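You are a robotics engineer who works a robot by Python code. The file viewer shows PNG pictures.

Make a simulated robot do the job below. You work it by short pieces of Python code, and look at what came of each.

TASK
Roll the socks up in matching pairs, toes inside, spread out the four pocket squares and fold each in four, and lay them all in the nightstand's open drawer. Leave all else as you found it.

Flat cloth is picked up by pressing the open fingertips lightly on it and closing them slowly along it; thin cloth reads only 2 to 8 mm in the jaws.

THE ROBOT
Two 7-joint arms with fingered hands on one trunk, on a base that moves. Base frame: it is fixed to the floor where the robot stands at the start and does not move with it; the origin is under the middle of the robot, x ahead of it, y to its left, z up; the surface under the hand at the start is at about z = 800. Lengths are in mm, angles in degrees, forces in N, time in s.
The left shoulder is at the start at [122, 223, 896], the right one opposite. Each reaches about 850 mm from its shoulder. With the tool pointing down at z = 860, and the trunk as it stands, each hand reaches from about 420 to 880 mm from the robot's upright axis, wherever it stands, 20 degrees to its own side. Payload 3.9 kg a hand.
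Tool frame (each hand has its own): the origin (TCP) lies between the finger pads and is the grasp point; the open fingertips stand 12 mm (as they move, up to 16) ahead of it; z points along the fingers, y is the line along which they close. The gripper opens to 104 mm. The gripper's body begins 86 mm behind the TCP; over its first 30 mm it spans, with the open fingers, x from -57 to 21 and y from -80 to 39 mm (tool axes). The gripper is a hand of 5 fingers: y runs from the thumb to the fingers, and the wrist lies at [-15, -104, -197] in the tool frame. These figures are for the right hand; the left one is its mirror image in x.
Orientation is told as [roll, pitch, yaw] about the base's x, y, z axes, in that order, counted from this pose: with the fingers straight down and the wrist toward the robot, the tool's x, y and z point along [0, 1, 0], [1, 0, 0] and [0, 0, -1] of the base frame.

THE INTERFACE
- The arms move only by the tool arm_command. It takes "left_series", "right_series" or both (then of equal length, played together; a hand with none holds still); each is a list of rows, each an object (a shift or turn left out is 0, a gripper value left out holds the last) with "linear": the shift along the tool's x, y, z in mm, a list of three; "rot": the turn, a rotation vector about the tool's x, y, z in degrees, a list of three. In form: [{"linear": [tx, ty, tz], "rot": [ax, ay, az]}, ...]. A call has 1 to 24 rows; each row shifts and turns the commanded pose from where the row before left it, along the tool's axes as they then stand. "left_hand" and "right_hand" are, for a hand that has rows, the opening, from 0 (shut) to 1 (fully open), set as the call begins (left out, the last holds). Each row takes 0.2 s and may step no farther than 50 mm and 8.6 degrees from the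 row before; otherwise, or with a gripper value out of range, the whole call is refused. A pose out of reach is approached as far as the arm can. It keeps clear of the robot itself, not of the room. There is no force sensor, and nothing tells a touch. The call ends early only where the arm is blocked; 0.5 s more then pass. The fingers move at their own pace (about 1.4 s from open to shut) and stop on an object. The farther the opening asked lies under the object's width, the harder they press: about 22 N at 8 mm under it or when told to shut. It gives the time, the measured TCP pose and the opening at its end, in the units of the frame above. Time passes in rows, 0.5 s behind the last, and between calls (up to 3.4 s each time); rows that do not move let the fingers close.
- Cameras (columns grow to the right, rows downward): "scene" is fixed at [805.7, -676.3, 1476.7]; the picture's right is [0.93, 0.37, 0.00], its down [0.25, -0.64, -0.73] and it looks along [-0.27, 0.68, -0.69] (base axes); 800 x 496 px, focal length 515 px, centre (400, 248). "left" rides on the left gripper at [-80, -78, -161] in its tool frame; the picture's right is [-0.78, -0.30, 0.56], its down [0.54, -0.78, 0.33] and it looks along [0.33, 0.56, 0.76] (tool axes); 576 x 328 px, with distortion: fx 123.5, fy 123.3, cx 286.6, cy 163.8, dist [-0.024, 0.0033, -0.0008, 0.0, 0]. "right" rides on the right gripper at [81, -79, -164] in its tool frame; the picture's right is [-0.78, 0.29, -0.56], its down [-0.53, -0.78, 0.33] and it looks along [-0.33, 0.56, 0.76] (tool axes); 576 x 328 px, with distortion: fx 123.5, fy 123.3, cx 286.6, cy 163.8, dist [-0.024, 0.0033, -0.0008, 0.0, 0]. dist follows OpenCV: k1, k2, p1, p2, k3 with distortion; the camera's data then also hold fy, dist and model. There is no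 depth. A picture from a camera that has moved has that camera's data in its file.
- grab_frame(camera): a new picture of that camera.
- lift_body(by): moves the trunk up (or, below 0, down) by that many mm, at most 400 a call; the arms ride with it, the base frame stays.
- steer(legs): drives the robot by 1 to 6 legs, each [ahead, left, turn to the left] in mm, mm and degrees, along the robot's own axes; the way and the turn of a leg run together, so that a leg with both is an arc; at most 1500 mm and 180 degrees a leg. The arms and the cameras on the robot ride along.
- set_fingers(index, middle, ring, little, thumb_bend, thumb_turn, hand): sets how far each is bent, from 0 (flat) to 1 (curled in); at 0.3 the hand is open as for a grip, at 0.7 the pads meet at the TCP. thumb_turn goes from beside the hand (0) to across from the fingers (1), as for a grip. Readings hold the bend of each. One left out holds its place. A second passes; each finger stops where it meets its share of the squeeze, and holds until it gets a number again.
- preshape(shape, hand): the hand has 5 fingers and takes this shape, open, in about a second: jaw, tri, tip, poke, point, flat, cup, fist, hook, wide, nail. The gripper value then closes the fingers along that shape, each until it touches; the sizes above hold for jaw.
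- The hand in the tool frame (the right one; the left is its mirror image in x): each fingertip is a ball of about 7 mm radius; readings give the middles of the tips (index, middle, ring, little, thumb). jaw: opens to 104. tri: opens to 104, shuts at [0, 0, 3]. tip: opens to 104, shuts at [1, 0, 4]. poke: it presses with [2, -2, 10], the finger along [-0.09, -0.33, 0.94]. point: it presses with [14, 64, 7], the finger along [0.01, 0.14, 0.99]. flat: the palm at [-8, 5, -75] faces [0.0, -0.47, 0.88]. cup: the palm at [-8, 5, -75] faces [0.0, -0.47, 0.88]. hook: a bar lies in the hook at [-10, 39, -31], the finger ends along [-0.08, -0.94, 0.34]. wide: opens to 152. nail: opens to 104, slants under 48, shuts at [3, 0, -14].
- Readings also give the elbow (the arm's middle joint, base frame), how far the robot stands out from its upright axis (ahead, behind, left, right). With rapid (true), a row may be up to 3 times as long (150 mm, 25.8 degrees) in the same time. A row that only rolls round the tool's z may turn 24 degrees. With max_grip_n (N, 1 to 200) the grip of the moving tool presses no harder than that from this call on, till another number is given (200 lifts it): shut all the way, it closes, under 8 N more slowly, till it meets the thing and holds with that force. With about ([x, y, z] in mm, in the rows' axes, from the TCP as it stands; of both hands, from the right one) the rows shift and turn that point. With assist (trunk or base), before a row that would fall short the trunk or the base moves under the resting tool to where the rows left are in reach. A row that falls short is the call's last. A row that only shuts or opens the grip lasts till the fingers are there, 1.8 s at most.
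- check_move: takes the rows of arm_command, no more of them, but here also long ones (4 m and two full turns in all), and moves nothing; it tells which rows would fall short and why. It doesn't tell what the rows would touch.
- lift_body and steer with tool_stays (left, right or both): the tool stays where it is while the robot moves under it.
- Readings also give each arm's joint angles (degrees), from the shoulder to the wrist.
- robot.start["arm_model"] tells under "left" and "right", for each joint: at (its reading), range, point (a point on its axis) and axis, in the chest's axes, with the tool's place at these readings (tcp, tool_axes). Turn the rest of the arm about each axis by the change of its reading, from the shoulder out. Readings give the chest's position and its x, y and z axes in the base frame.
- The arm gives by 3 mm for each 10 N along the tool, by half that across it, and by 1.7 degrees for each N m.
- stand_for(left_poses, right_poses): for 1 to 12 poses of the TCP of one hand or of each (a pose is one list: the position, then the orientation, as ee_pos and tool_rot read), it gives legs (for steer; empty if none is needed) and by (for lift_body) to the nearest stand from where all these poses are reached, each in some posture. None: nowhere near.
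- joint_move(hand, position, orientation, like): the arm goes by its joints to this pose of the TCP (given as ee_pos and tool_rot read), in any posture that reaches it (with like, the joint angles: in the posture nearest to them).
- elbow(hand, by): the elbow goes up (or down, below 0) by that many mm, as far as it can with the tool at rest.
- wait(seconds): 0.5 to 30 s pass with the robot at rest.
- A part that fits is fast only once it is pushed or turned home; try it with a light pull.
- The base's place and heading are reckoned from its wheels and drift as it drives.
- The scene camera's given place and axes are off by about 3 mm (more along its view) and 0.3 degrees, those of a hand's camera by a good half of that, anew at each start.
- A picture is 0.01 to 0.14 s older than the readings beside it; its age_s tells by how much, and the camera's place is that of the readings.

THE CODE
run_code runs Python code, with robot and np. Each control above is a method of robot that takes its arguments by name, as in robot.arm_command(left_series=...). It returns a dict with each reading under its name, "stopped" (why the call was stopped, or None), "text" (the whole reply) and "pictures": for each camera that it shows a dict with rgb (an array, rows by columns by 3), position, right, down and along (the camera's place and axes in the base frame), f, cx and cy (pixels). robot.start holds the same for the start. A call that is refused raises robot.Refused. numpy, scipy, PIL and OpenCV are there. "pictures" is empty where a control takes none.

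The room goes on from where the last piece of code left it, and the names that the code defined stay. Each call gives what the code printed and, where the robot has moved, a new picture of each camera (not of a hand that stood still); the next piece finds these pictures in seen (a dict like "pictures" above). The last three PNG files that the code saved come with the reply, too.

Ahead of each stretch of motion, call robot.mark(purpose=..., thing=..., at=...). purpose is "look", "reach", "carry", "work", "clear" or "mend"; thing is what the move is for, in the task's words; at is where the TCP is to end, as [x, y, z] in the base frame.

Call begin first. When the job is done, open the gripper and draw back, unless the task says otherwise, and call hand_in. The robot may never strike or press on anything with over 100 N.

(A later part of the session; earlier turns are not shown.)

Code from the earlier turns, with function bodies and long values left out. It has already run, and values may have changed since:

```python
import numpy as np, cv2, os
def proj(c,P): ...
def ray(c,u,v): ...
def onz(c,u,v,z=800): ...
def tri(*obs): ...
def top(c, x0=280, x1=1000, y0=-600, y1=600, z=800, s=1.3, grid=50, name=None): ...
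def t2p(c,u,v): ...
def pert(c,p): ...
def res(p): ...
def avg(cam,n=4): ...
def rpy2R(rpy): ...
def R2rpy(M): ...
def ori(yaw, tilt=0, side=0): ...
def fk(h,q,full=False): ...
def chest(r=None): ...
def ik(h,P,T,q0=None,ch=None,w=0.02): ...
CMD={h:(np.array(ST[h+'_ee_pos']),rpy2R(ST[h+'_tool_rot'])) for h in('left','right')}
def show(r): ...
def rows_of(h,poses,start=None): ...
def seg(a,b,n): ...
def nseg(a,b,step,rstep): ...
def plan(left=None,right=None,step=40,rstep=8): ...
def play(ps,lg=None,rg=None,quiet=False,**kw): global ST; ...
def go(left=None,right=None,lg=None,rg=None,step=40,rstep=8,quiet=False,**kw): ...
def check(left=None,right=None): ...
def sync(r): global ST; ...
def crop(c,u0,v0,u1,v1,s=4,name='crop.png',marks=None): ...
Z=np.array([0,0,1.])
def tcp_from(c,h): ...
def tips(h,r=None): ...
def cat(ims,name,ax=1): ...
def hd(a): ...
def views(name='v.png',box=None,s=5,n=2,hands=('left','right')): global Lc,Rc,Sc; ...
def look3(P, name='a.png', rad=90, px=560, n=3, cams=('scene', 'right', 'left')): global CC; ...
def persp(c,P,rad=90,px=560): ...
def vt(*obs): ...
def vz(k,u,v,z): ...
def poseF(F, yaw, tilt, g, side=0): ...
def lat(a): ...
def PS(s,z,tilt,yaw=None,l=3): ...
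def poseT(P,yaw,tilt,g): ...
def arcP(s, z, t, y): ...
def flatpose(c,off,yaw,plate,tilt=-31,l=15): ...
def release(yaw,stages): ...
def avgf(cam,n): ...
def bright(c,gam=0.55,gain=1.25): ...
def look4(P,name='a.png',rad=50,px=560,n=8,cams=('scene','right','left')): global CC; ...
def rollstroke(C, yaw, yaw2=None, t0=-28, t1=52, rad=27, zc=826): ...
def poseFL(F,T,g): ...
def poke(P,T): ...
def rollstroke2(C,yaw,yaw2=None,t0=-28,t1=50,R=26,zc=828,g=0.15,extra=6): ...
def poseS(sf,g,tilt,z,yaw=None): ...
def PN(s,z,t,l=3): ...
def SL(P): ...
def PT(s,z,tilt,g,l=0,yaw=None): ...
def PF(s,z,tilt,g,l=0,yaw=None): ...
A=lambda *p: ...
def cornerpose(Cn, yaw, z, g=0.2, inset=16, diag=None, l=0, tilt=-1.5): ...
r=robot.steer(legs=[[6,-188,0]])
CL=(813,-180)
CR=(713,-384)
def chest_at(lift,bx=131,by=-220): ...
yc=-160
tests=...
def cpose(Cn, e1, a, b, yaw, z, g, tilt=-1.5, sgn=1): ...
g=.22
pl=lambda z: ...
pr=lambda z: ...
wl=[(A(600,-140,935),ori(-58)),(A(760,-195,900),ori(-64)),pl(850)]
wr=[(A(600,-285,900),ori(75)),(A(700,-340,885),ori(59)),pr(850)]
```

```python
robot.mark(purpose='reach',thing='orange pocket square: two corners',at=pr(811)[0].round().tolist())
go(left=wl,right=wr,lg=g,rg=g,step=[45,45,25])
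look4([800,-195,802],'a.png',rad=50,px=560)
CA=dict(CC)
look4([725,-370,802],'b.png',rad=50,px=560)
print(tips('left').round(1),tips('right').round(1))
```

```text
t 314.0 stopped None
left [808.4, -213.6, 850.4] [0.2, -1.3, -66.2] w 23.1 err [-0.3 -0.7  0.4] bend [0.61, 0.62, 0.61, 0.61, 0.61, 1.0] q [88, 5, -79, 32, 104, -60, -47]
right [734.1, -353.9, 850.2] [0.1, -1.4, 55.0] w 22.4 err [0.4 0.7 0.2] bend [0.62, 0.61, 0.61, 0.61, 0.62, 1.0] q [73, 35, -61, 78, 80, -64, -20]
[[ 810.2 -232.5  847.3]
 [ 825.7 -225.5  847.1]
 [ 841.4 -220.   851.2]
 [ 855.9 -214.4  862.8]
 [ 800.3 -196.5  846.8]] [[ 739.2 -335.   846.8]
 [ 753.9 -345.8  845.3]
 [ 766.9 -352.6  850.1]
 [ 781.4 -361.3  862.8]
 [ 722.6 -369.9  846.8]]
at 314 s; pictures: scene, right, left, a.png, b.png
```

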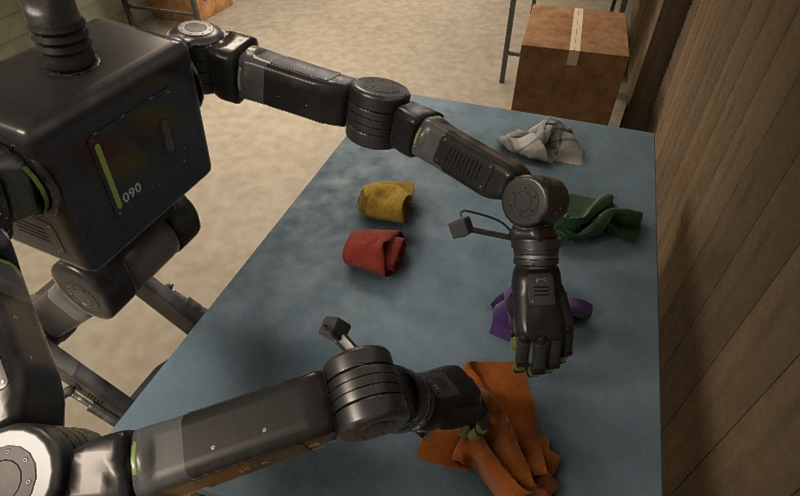

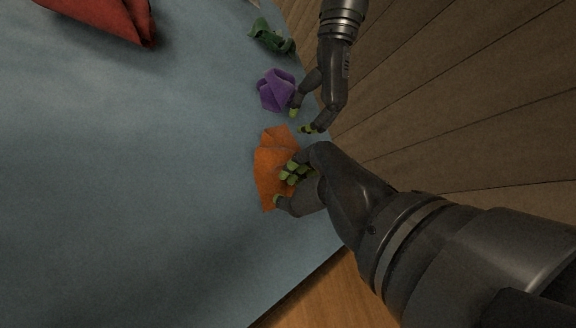

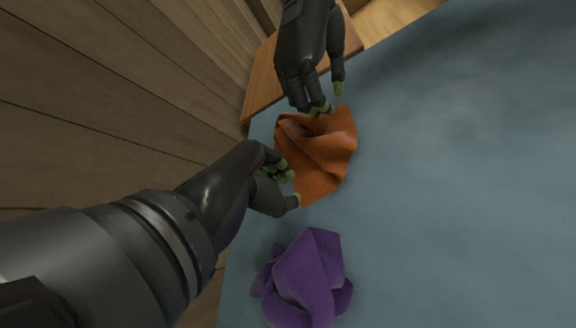

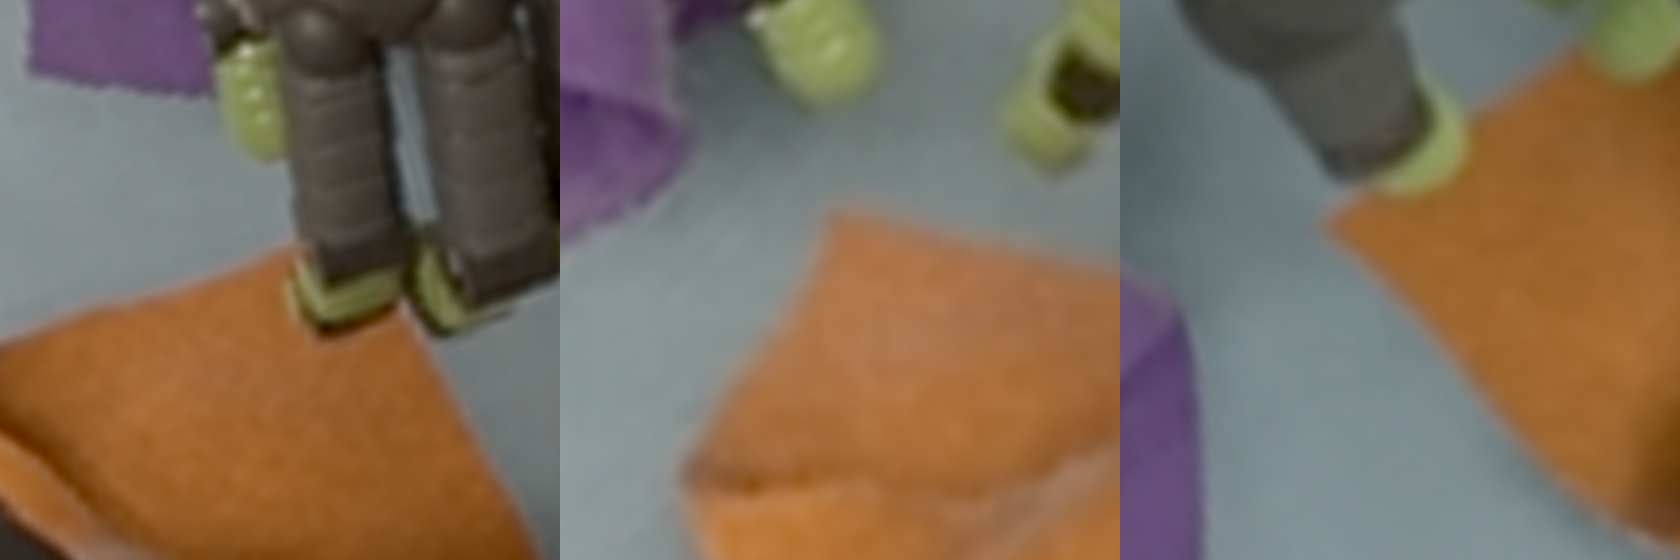

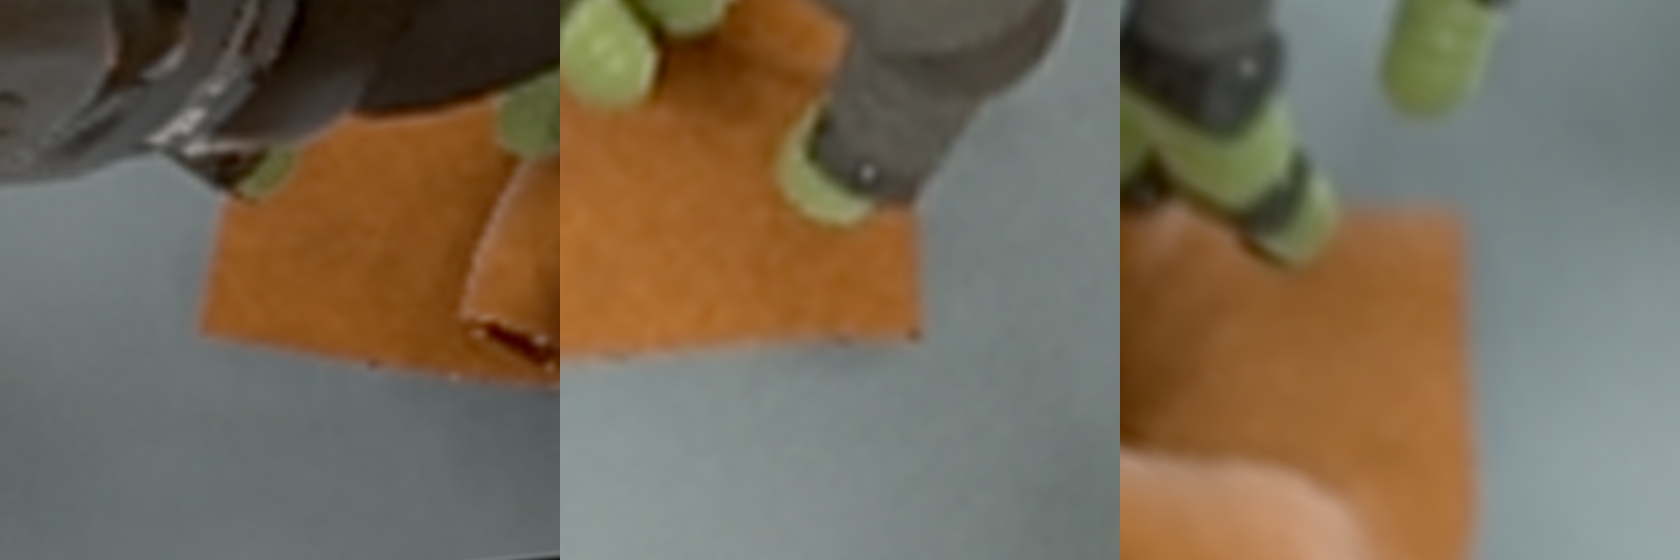

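```python
print('CR',vt(('right',920,340),('left',1465,207)),vz('scene',200,333,802),vz('right',920,340,802),vz('left',1465,207,802))
CB=dict(CC);CC=CA
print('CL',vt(('right',833,205),('left',1322,222)),vz('right',833,205,802),vz('left',1322,222,802))
# where the scene camera sees the finger tips vs readings
S=avgf('scene',4)
crop(S,400,330,580,460,7,'a.png',marks=list(tips('left'))+list(tips('right')))
```

```text
CR (array([ 713.6, -384.8,  806.1]), [1.4, 1.4]) [ 713.9 -383.7  802. ] [ 714.  -384.5  802. ] [ 715.  -390.1  802. ]
CL (array([ 810.9, -183.3,  807.4]), [0.9, 0.9]) [ 814.8 -178.4  802. ] [ 814.8 -184.   802. ]
Traceback (most recent call last):
  File "code131", line 6, in <module>
    crop(S,400,330,580,460,7,'a.png',marks=list(tips('left'))+list(tips('right')))
    ~~~~^^^^^^^^^^^^^^^^^^^^^^^^^^^^^^^^^^^^^^^^^^^^^^^^^^^^^^^^^^^^^^^^^^^^^^^^^^
  File "code6", line 8, in crop
    im=Image.fromarray(c['rgb']).crop((u0,v0,u1,v1)).resize(((u1-u0)*s,(v1-v0)*s),Image.BICUBIC)
       ~~~~~~~~~~~~~~~^^^^^^^^^^
TypeError: Cannot handle this data type: (1, 1, 3), <f4
at 314 s; pictures: none, as the robot has not moved
```

```python
CL=(812,-182);CR=(714,-384)
go(left=[pl(822),pl(811.5)],right=[pr(822),pr(811.5)],step=[20,6])
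print(tips('left').round(1),tips('right').round(1))
```

```text
t 315.2 stopped None
left [807.4, -215.5, 812.7] [0.1, -1.3, -66.1] w 23.1 err [-0.3 -0.6  1.2] bend [0.61, 0.62, 0.61, 0.61, 0.61, 1.0] q [85, 3, -78, 28, 104, -58, -51]
right [734.8, -353.9, 813.6] [0.1, -1.5, 55.0] w 22.4 err [0.1 0.7 2.1] bend [0.62, 0.61, 0.61, 0.61, 0.62, 1.0] q [70, 34, -63, 76, 80, -60, -22]
[[ 809.2 -234.4  809.6]
 [ 824.7 -227.4  809.4]
 [ 840.4 -221.9  813.5]
 [ 854.9 -216.2  825. ]
 [ 799.3 -198.4  809.1]] [[ 739.9 -335.   810.2]
 [ 754.6 -345.8  808.8]
 [ 767.6 -352.6  813.6]
 [ 782.1 -361.3  826.3]
 [ 723.3 -369.9  810.2]]
at 315 s; pictures: scene, right, left
```

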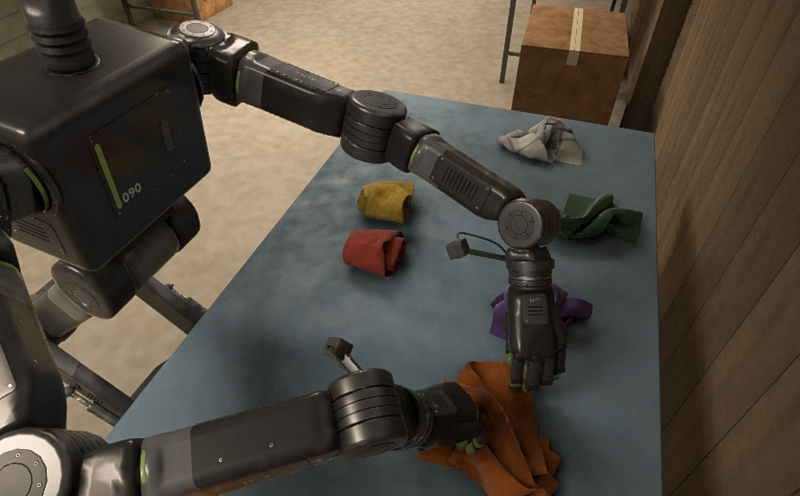

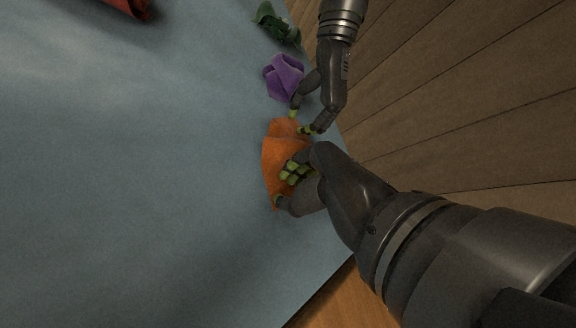

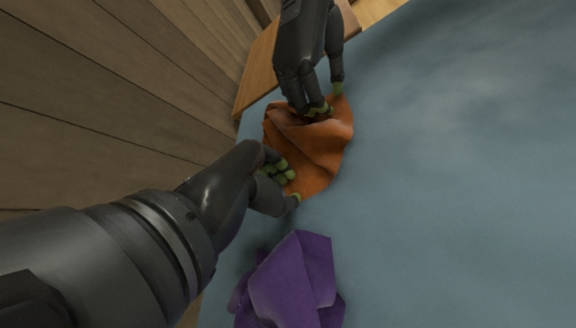

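```python
play(dict(left=[pl(810.8)]*4,right=[pr(811.3)]*4),lg=0,rg=0,max_grip_n=7)
robot.mark(purpose='work',thing='orange pocket square: lift by two corners',at=pr(850)[0].round().tolist())
go(left=[pl(850)],right=[pr(850)],step=15)
look4([805,-210,835],'a.png',rad=60,px=560)
look4([735,-355,835],'b.png',rad=60,px=560)
```

```text
t 316.9 stopped None
left [807.7, -215.6, 813.2] [0.2, -1.2, -66.1] w 0.0 err [ 0.  -0.7  2.4] bend [0.7, 0.71, 0.72, 0.72, 0.7, 1.0] q [85, 2, -78, 27, 104, -58, -52]
right [735.0, -353.9, 812.9] [0.1, -1.4, 55.0] w 0.0 err [0.3 0.7 1.6] bend [0.69, 0.71, 0.72, 0.72, 0.7, 1.0] q [70, 34, -63, 76, 80, -60, -22]
t 318.1 stopped None
left [807.3, -215.5, 851.2] [0.1, -1.3, -66.1] w 0.0 err [-0.4 -0.6  1.2] bend [0.7, 0.71, 0.71, 0.71, 0.7, 1.0] q [88, 5, -78, 33, 102, -60, -46]
right [734.5, -354.0, 850.3] [0.1, -1.4, 55.0] w 0.0 err [-0.2  0.6  0.3] bend [0.69, 0.71, 0.71, 0.71, 0.7, 1.0] q [73, 35, -61, 78, 81, -64, -20]
at 324 s; pictures: scene, right, left, a.png, b.png
```

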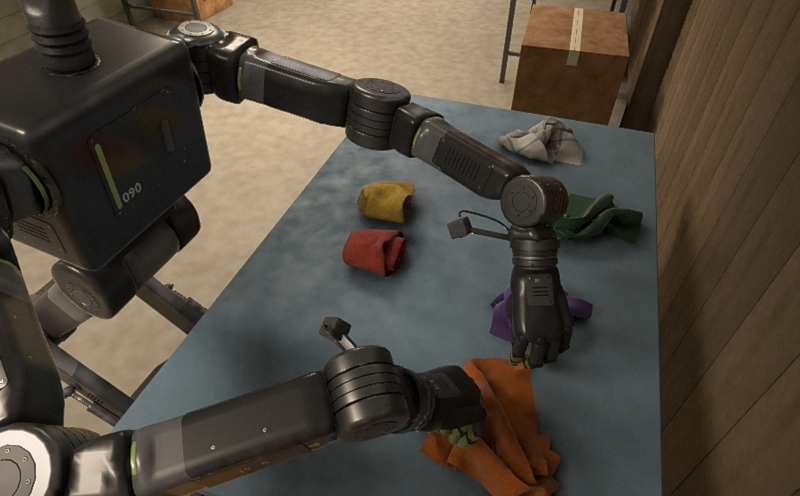

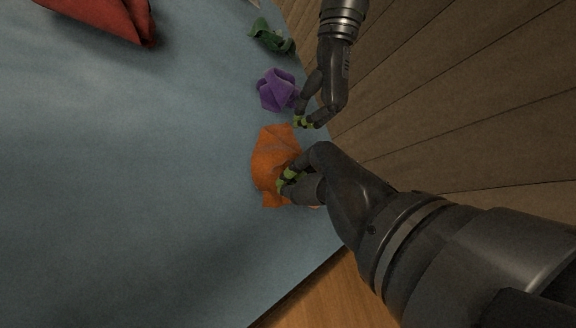

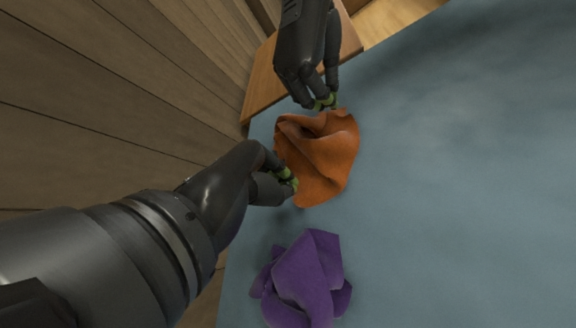

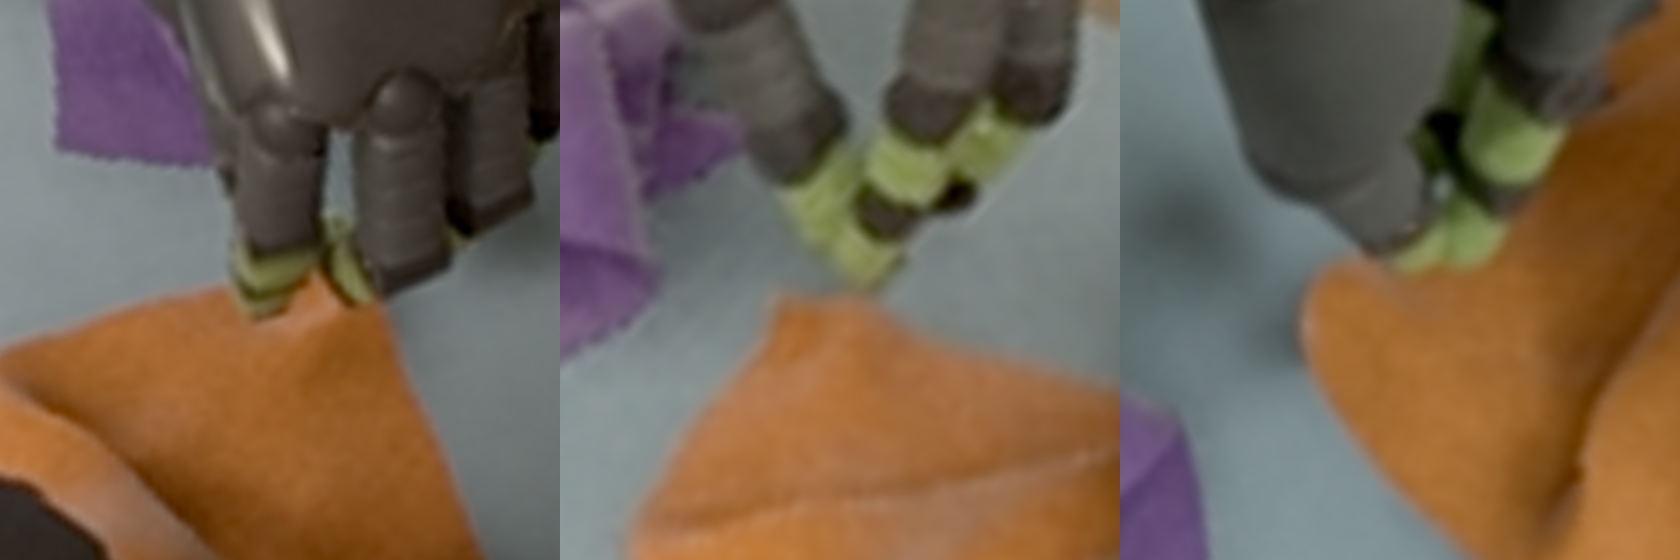

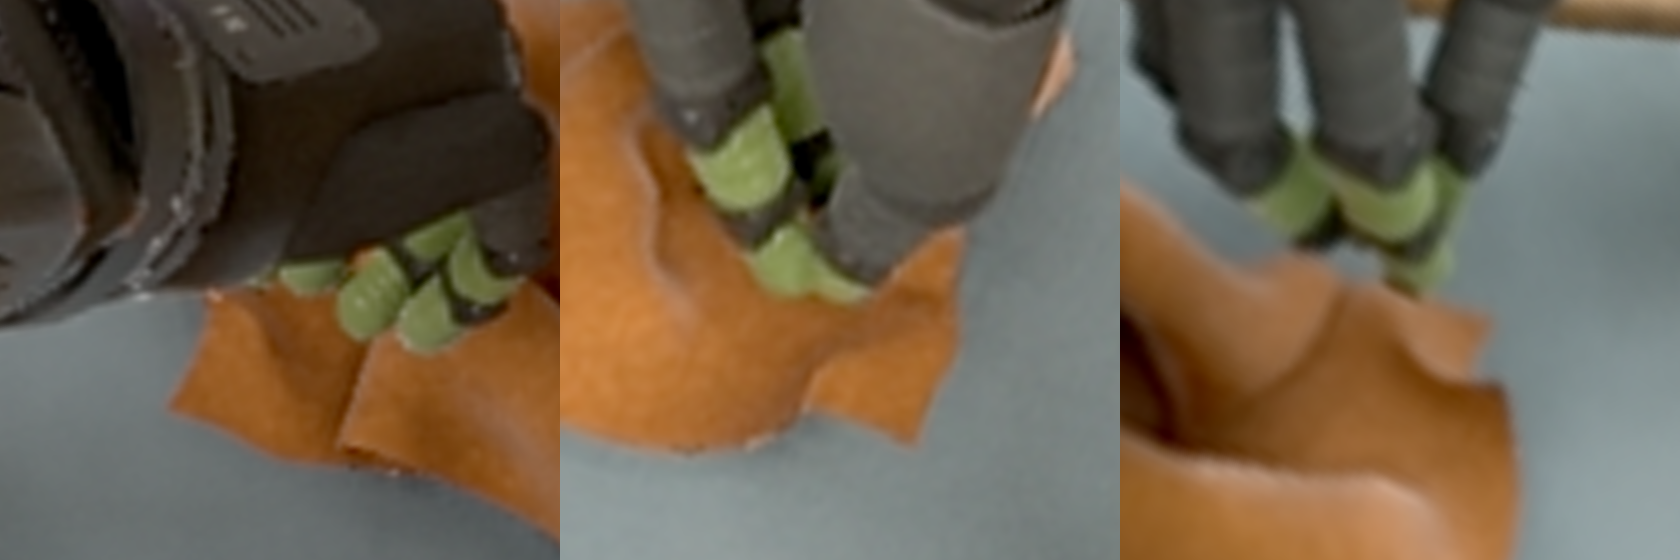

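```python
print('R corner',vt(('scene',170,405),('right',915,447),('left',1492,315)))
print('R peak',vt(('right',900,305),('left',1385,285)), vt(('scene',225,292),('left',1505,385)))
print(tips('right').round(1))
look4([805,-210,825],'a.png',rad=45,px=600)
print(tips('left').round(1))
```

```text
R corner (array([ 714.7, -376.1,  805.6]), [0.4, 1.8, 1.8])
R peak (array([ 740.7, -368.1,  820. ]), [0.3, 0.3]) (array([ 715.7, -349.2,  811.4]), [5.4, 5.4])
[[ 731.4 -345.9  844.6]
 [ 745.  -357.6  846.3]
 [ 758.3 -366.9  850.2]
 [ 772.6 -374.9  862.8]
 [ 731.6 -357.8  847.2]]
[[ 803.2 -223.7  847.7]
 [ 818.7 -212.5  847.2]
 [ 834.2 -207.3  851.3]
 [ 848.9 -201.5  864.1]
 [ 805.8 -212.1  848.5]]
at 329 s; pictures: a.png
```

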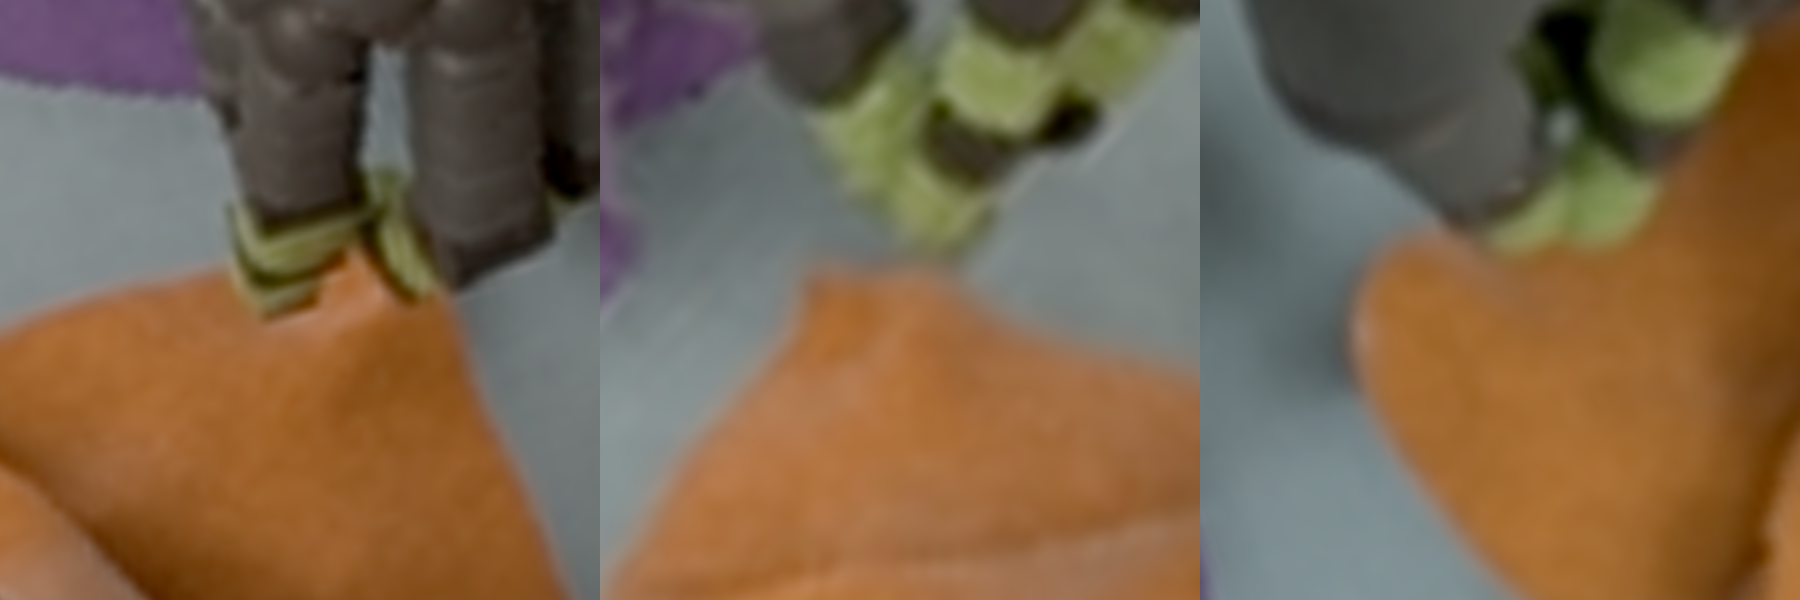

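```python
Lc=bright(avgf('left',3));Rc=bright(avgf('right',3));Sc=bright(avgf('scene',3))
cat([top(Lc,690,860,-410,-160,z=805,s=2.6,grid=25),top(Rc,690,860,-410,-160,z=805,s=2.6,grid=25),top(Sc,690,860,-410,-160,z=805,s=2.6,grid=25)],'t.png')
print(vt(('right',810,268),('left',1352,325)),vt(('right',920,268),('scene',350,255)))
```

```text
(array([ 810.2, -187.8,  818.6]), [1.6, 1.6]) (array([ 812.8, -205.2,  826.3]), [2.1, 2.1])
at 332 s; pictures: t.png
```

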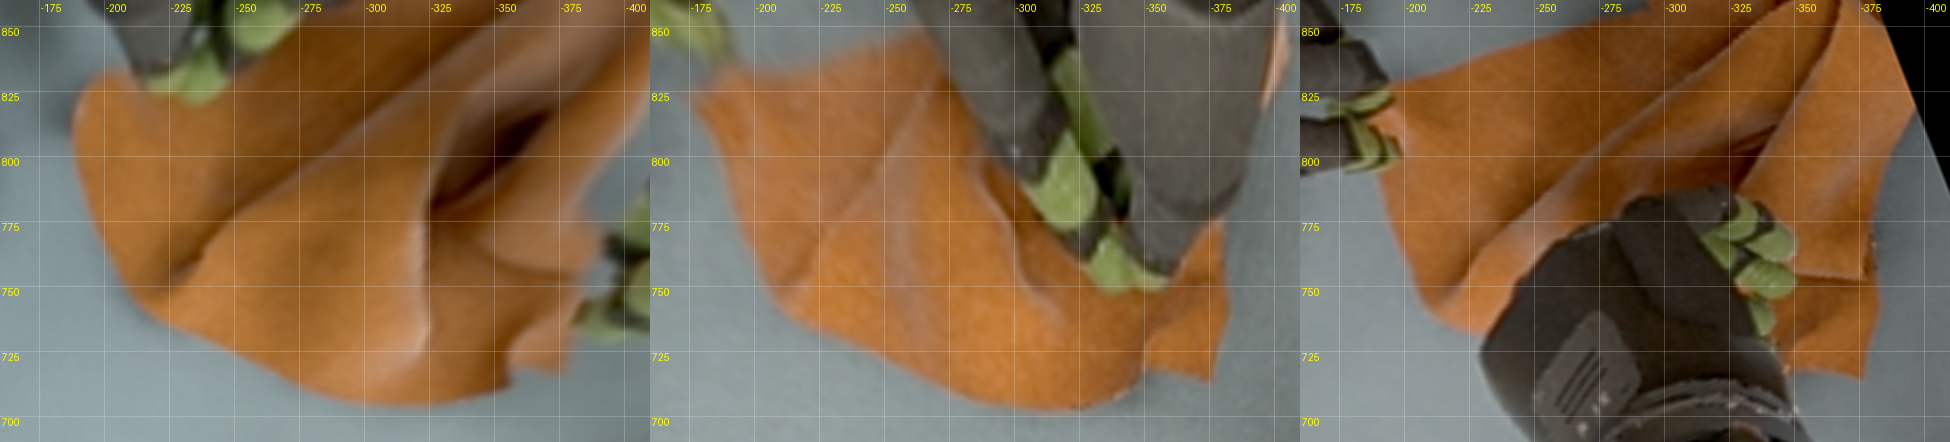

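```python
def tpose(th,yaw,z,g,tilt=-1.5):
    return (np.array([th[0],th[1],z])+hd(yaw)*(15+104*g)/2,ori(yaw,tilt))
gl,gr=.44,.40
pl=lambda z: tpose((796,-183),-68,z,gl)
pr=lambda z: tpose((724,-367),72,z,gr)
print(ik('left',*pl(811)))
robot.mark(purpose='mend',thing='orange pocket square: pinch the corners again',at=pr(811)[0].round().tolist())
go(left=[pl(845),pl(822),pl(811)],right=[pr(845),pr(822),pr(811.3)],lg=gl,rg=gr,step=[10,12,6])
look4([805,-205,810],'a.png',rad=55,px=560,n=2)
look4([735,-345,810],'b.png',rad=55,px=560,n=2)
```

```text
(array([ 85.,   0., -75.,  22., 104., -60., -57.]), 0.0, 0.0, array([ 493.,  -15., 1040.]))
t 334.1 stopped None
left [807.4, -211.7, 812.9] [0.1, -1.6, -67.9] w 45.2 err [ 0.  -0.5  1.9] bend [0.52, 0.52, 0.52, 0.52, 0.53, 1.0] q [84, 2, -75, 26, 103, -60, -54]
right [732.9, -339.4, 813.5] [0.0, -1.7, 72.1] w 40.9 err [0.2 0.7 2.2] bend [0.54, 0.54, 0.54, 0.54, 0.55, 1.0] q [72, 29, -62, 67, 91, -67, -45]
at 334 s; pictures: scene, right, left, a.png, b.png
```

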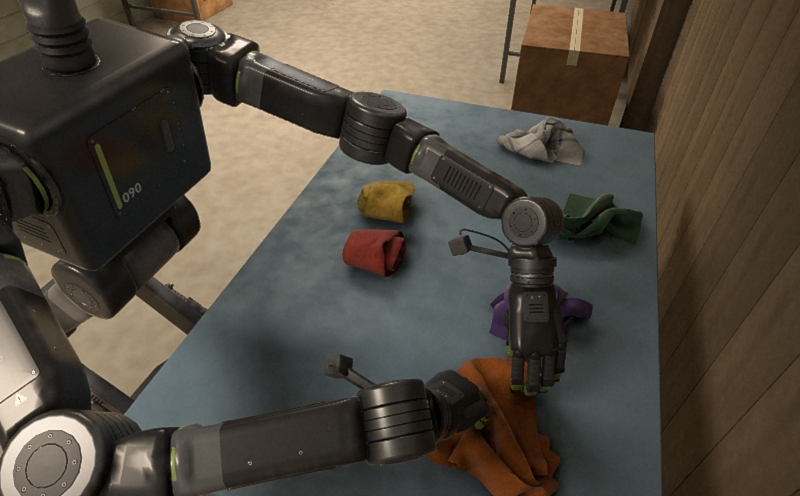

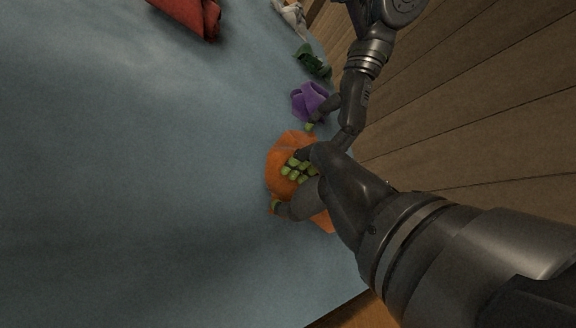

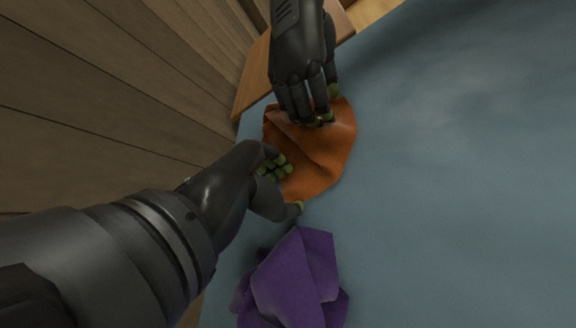

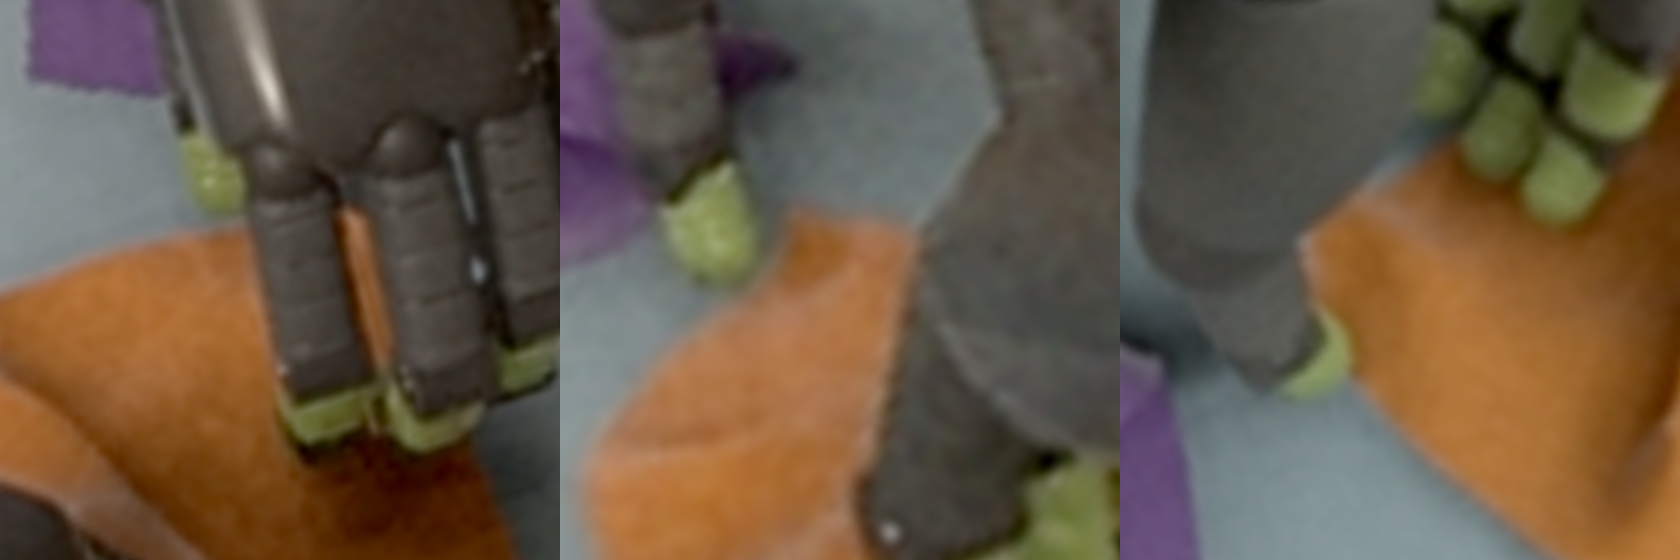

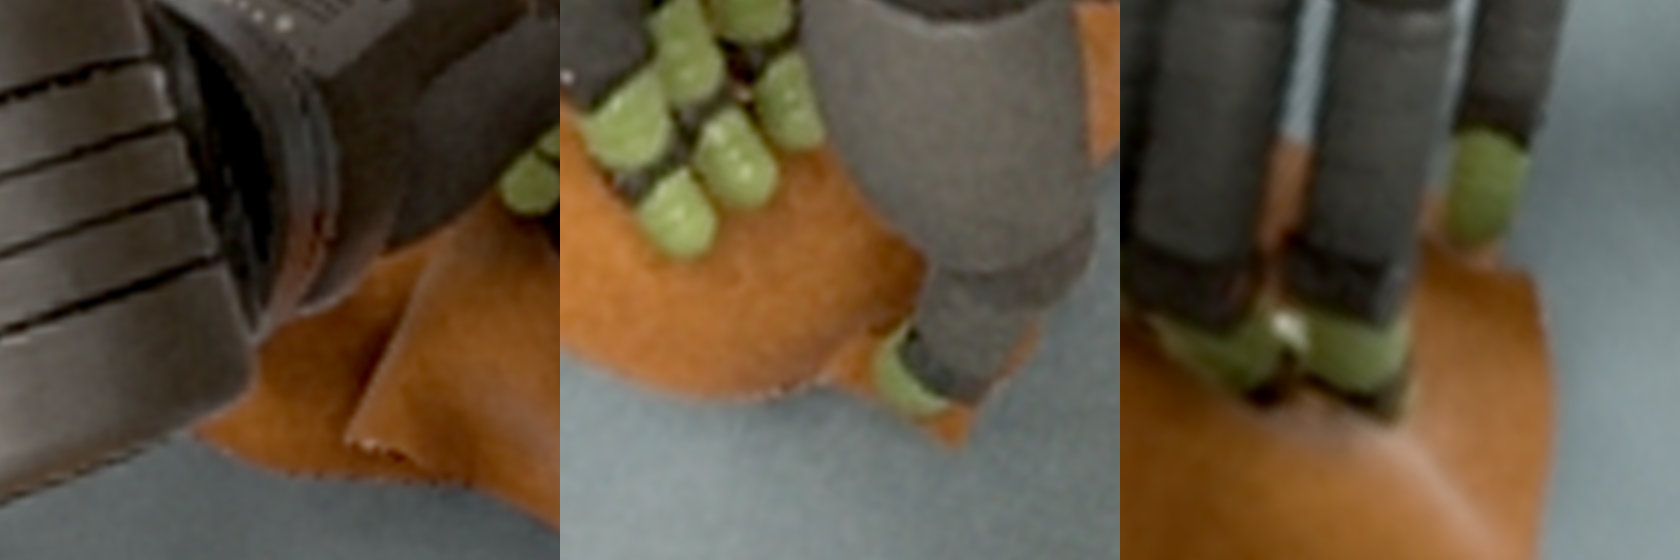

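```python
play(dict(left=[pl(811.3)]*5,right=[pr(811.6)]*5),lg=0,rg=0,max_grip_n=7)
look4([805,-210,815],'a.png',rad=45,px=560,n=2)
look4([735,-340,815],'b.png',rad=45,px=560,n=2)
```

```text
t 336.1 stopped None
left [807.1, -212.4, 813.7] [0.1, -1.7, -67.9] w 0.0 err [-0.3 -1.2  2.4] bend [0.69, 0.71, 0.71, 0.7, 0.7, 1.0] q [84, 2, -75, 26, 103, -60, -54]
right [732.9, -339.4, 814.1] [0.0, -1.8, 72.1] w 0.0 err [0.2 0.7 2.5] bend [0.67, 0.71, 0.71, 0.72, 0.7, 1.0] q [72, 29, -62, 67, 91, -67, -46]
at 336 s; pictures: scene, right, left, a.png, b.png
```

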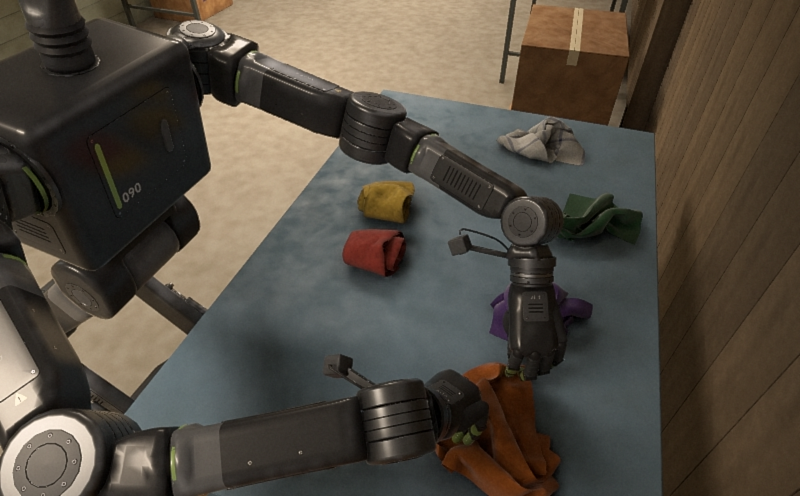

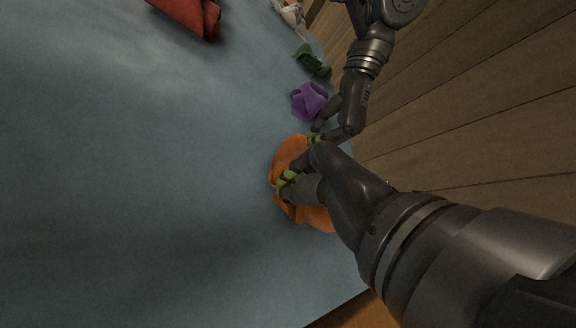

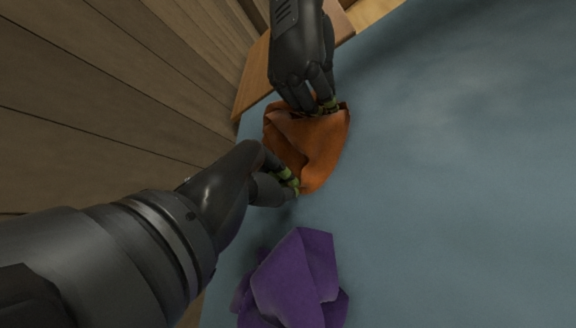

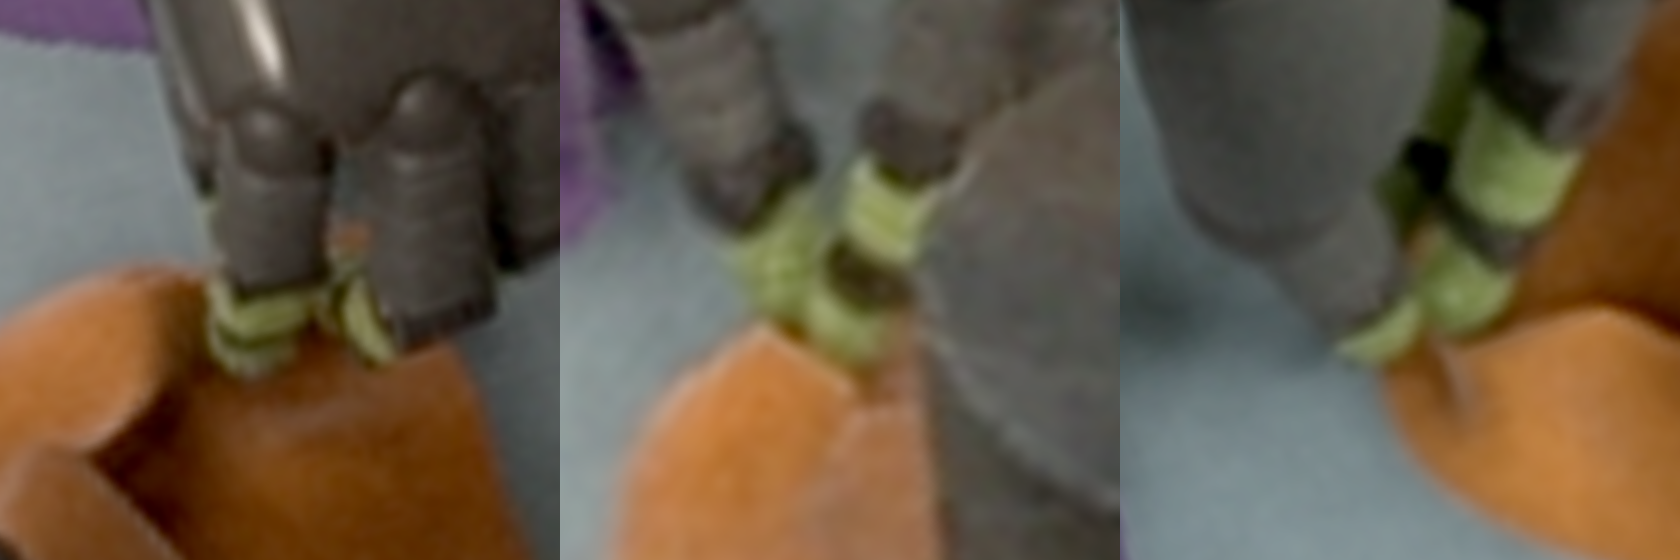

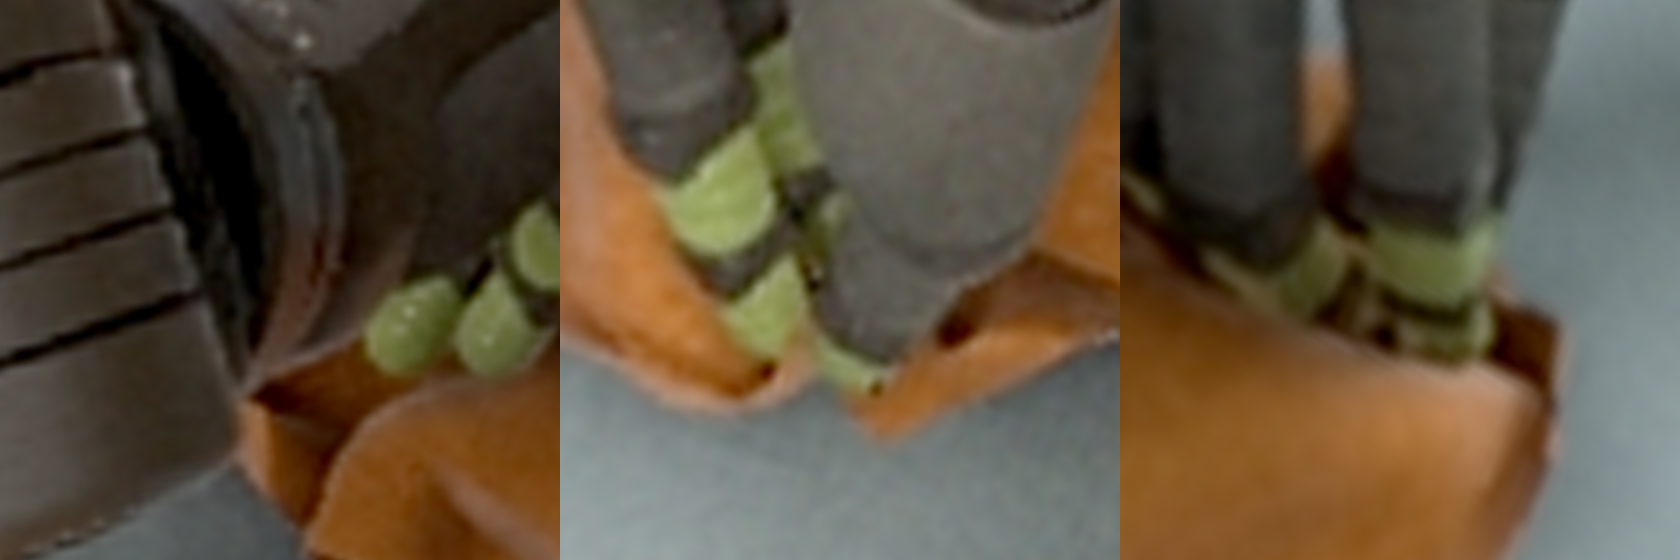

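```python
robot.mark(purpose='work',thing='orange pocket square: lift by two corners',at=[740,-355,890])
go(left=[pl(825),(A(795,-205,890),ori(-52,-3))],right=[pr(825),(A(740,-355,890),ori(65,-3))],step=[7,18],lg=0,rg=0,max_grip_n=20)
look4([770,-280,850],'a.png',rad=150,px=640,n=2)
```

```text
t 338.2 stopped None
left [794.3, -205.5, 891.3] [-0.1, -3.1, -51.9] w 0.0 err [-0.7 -0.5  1.3] bend [0.69, 0.71, 0.71, 0.71, 0.7, 1.0] q [93, 16, -86, 57, 95, -51, -15]
right [740.1, -354.3, 890.9] [-0.2, -3.0, 65.1] w 0.0 err [0.1 0.7 0.9] bend [0.7, 0.72, 0.72, 0.72, 0.7, 1.0] q [78, 33, -59, 73, 90, -70, -34]
at 339 s; pictures: scene, right, left, a.png
```

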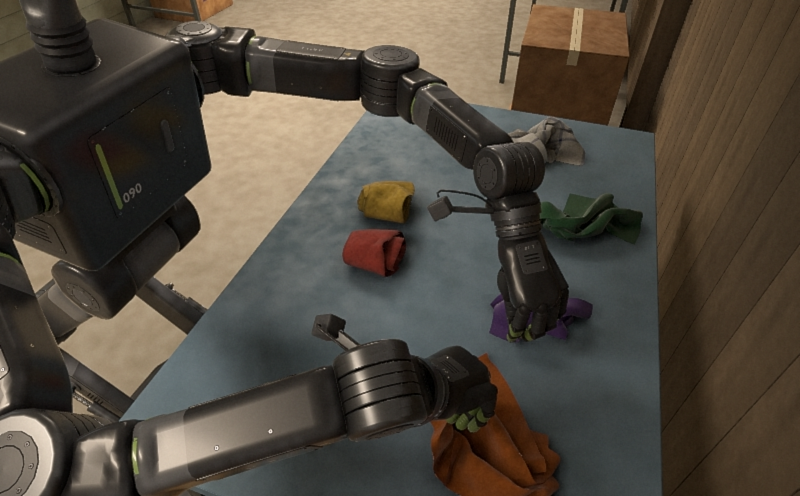

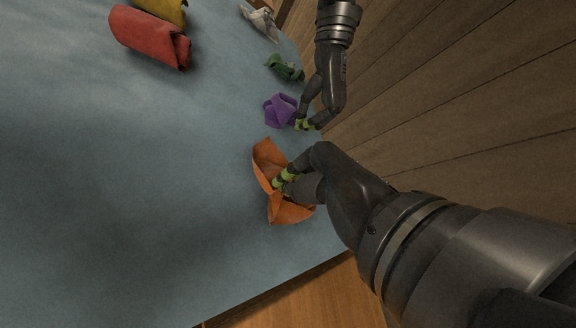

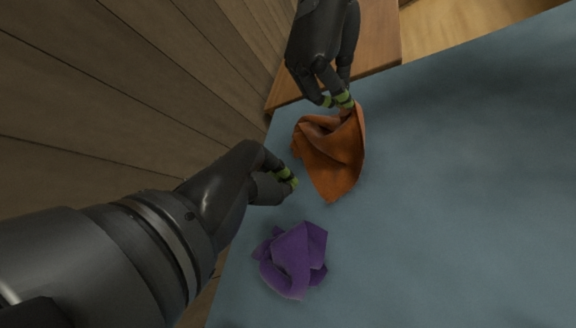

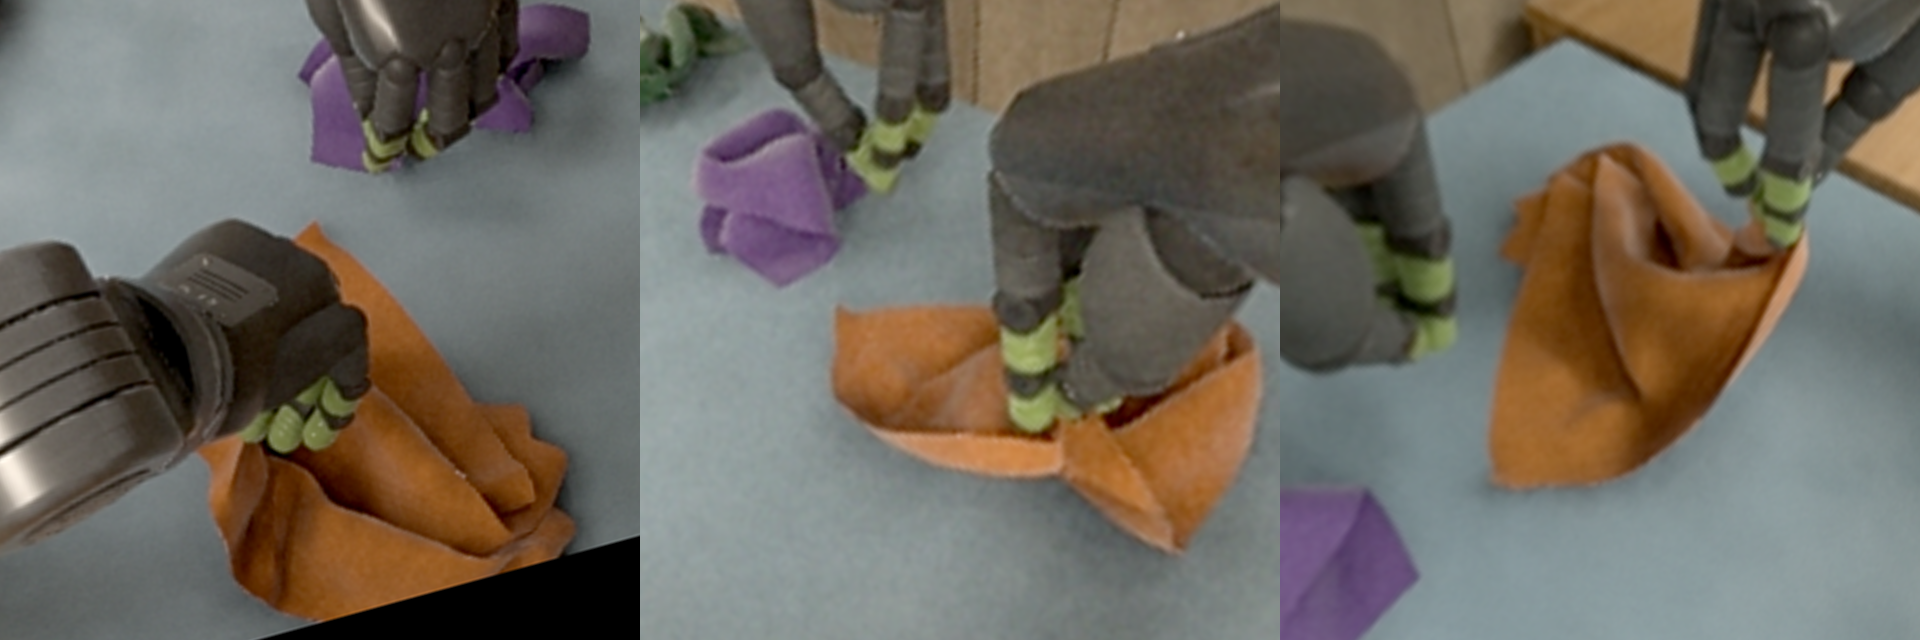

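```python
print('corner',vt(('scene',315,222),('right',838,305),('left',1490,485)))
print('near edge',vt(('right',880,432),('left',1640,470)))
Lc=CC['left'];Rc=CC['right'];Sc=CC['scene']
cat([top(Lc,680,900,-410,-130,z=804,s=2.3,grid=25),top(Rc,680,900,-410,-130,z=804,s=2.3,grid=25),top(Sc,680,900,-410,-130,z=804,s=2.3,grid=25)],'t.png')
```

```text
corner (array([ 760. , -197.6,  813.5]), [0.1, 0.3, 0.3])
near edge (array([ 723.6, -259.7,  784.2]), [3.9, 3.9])
at 339 s; pictures: t.png
```

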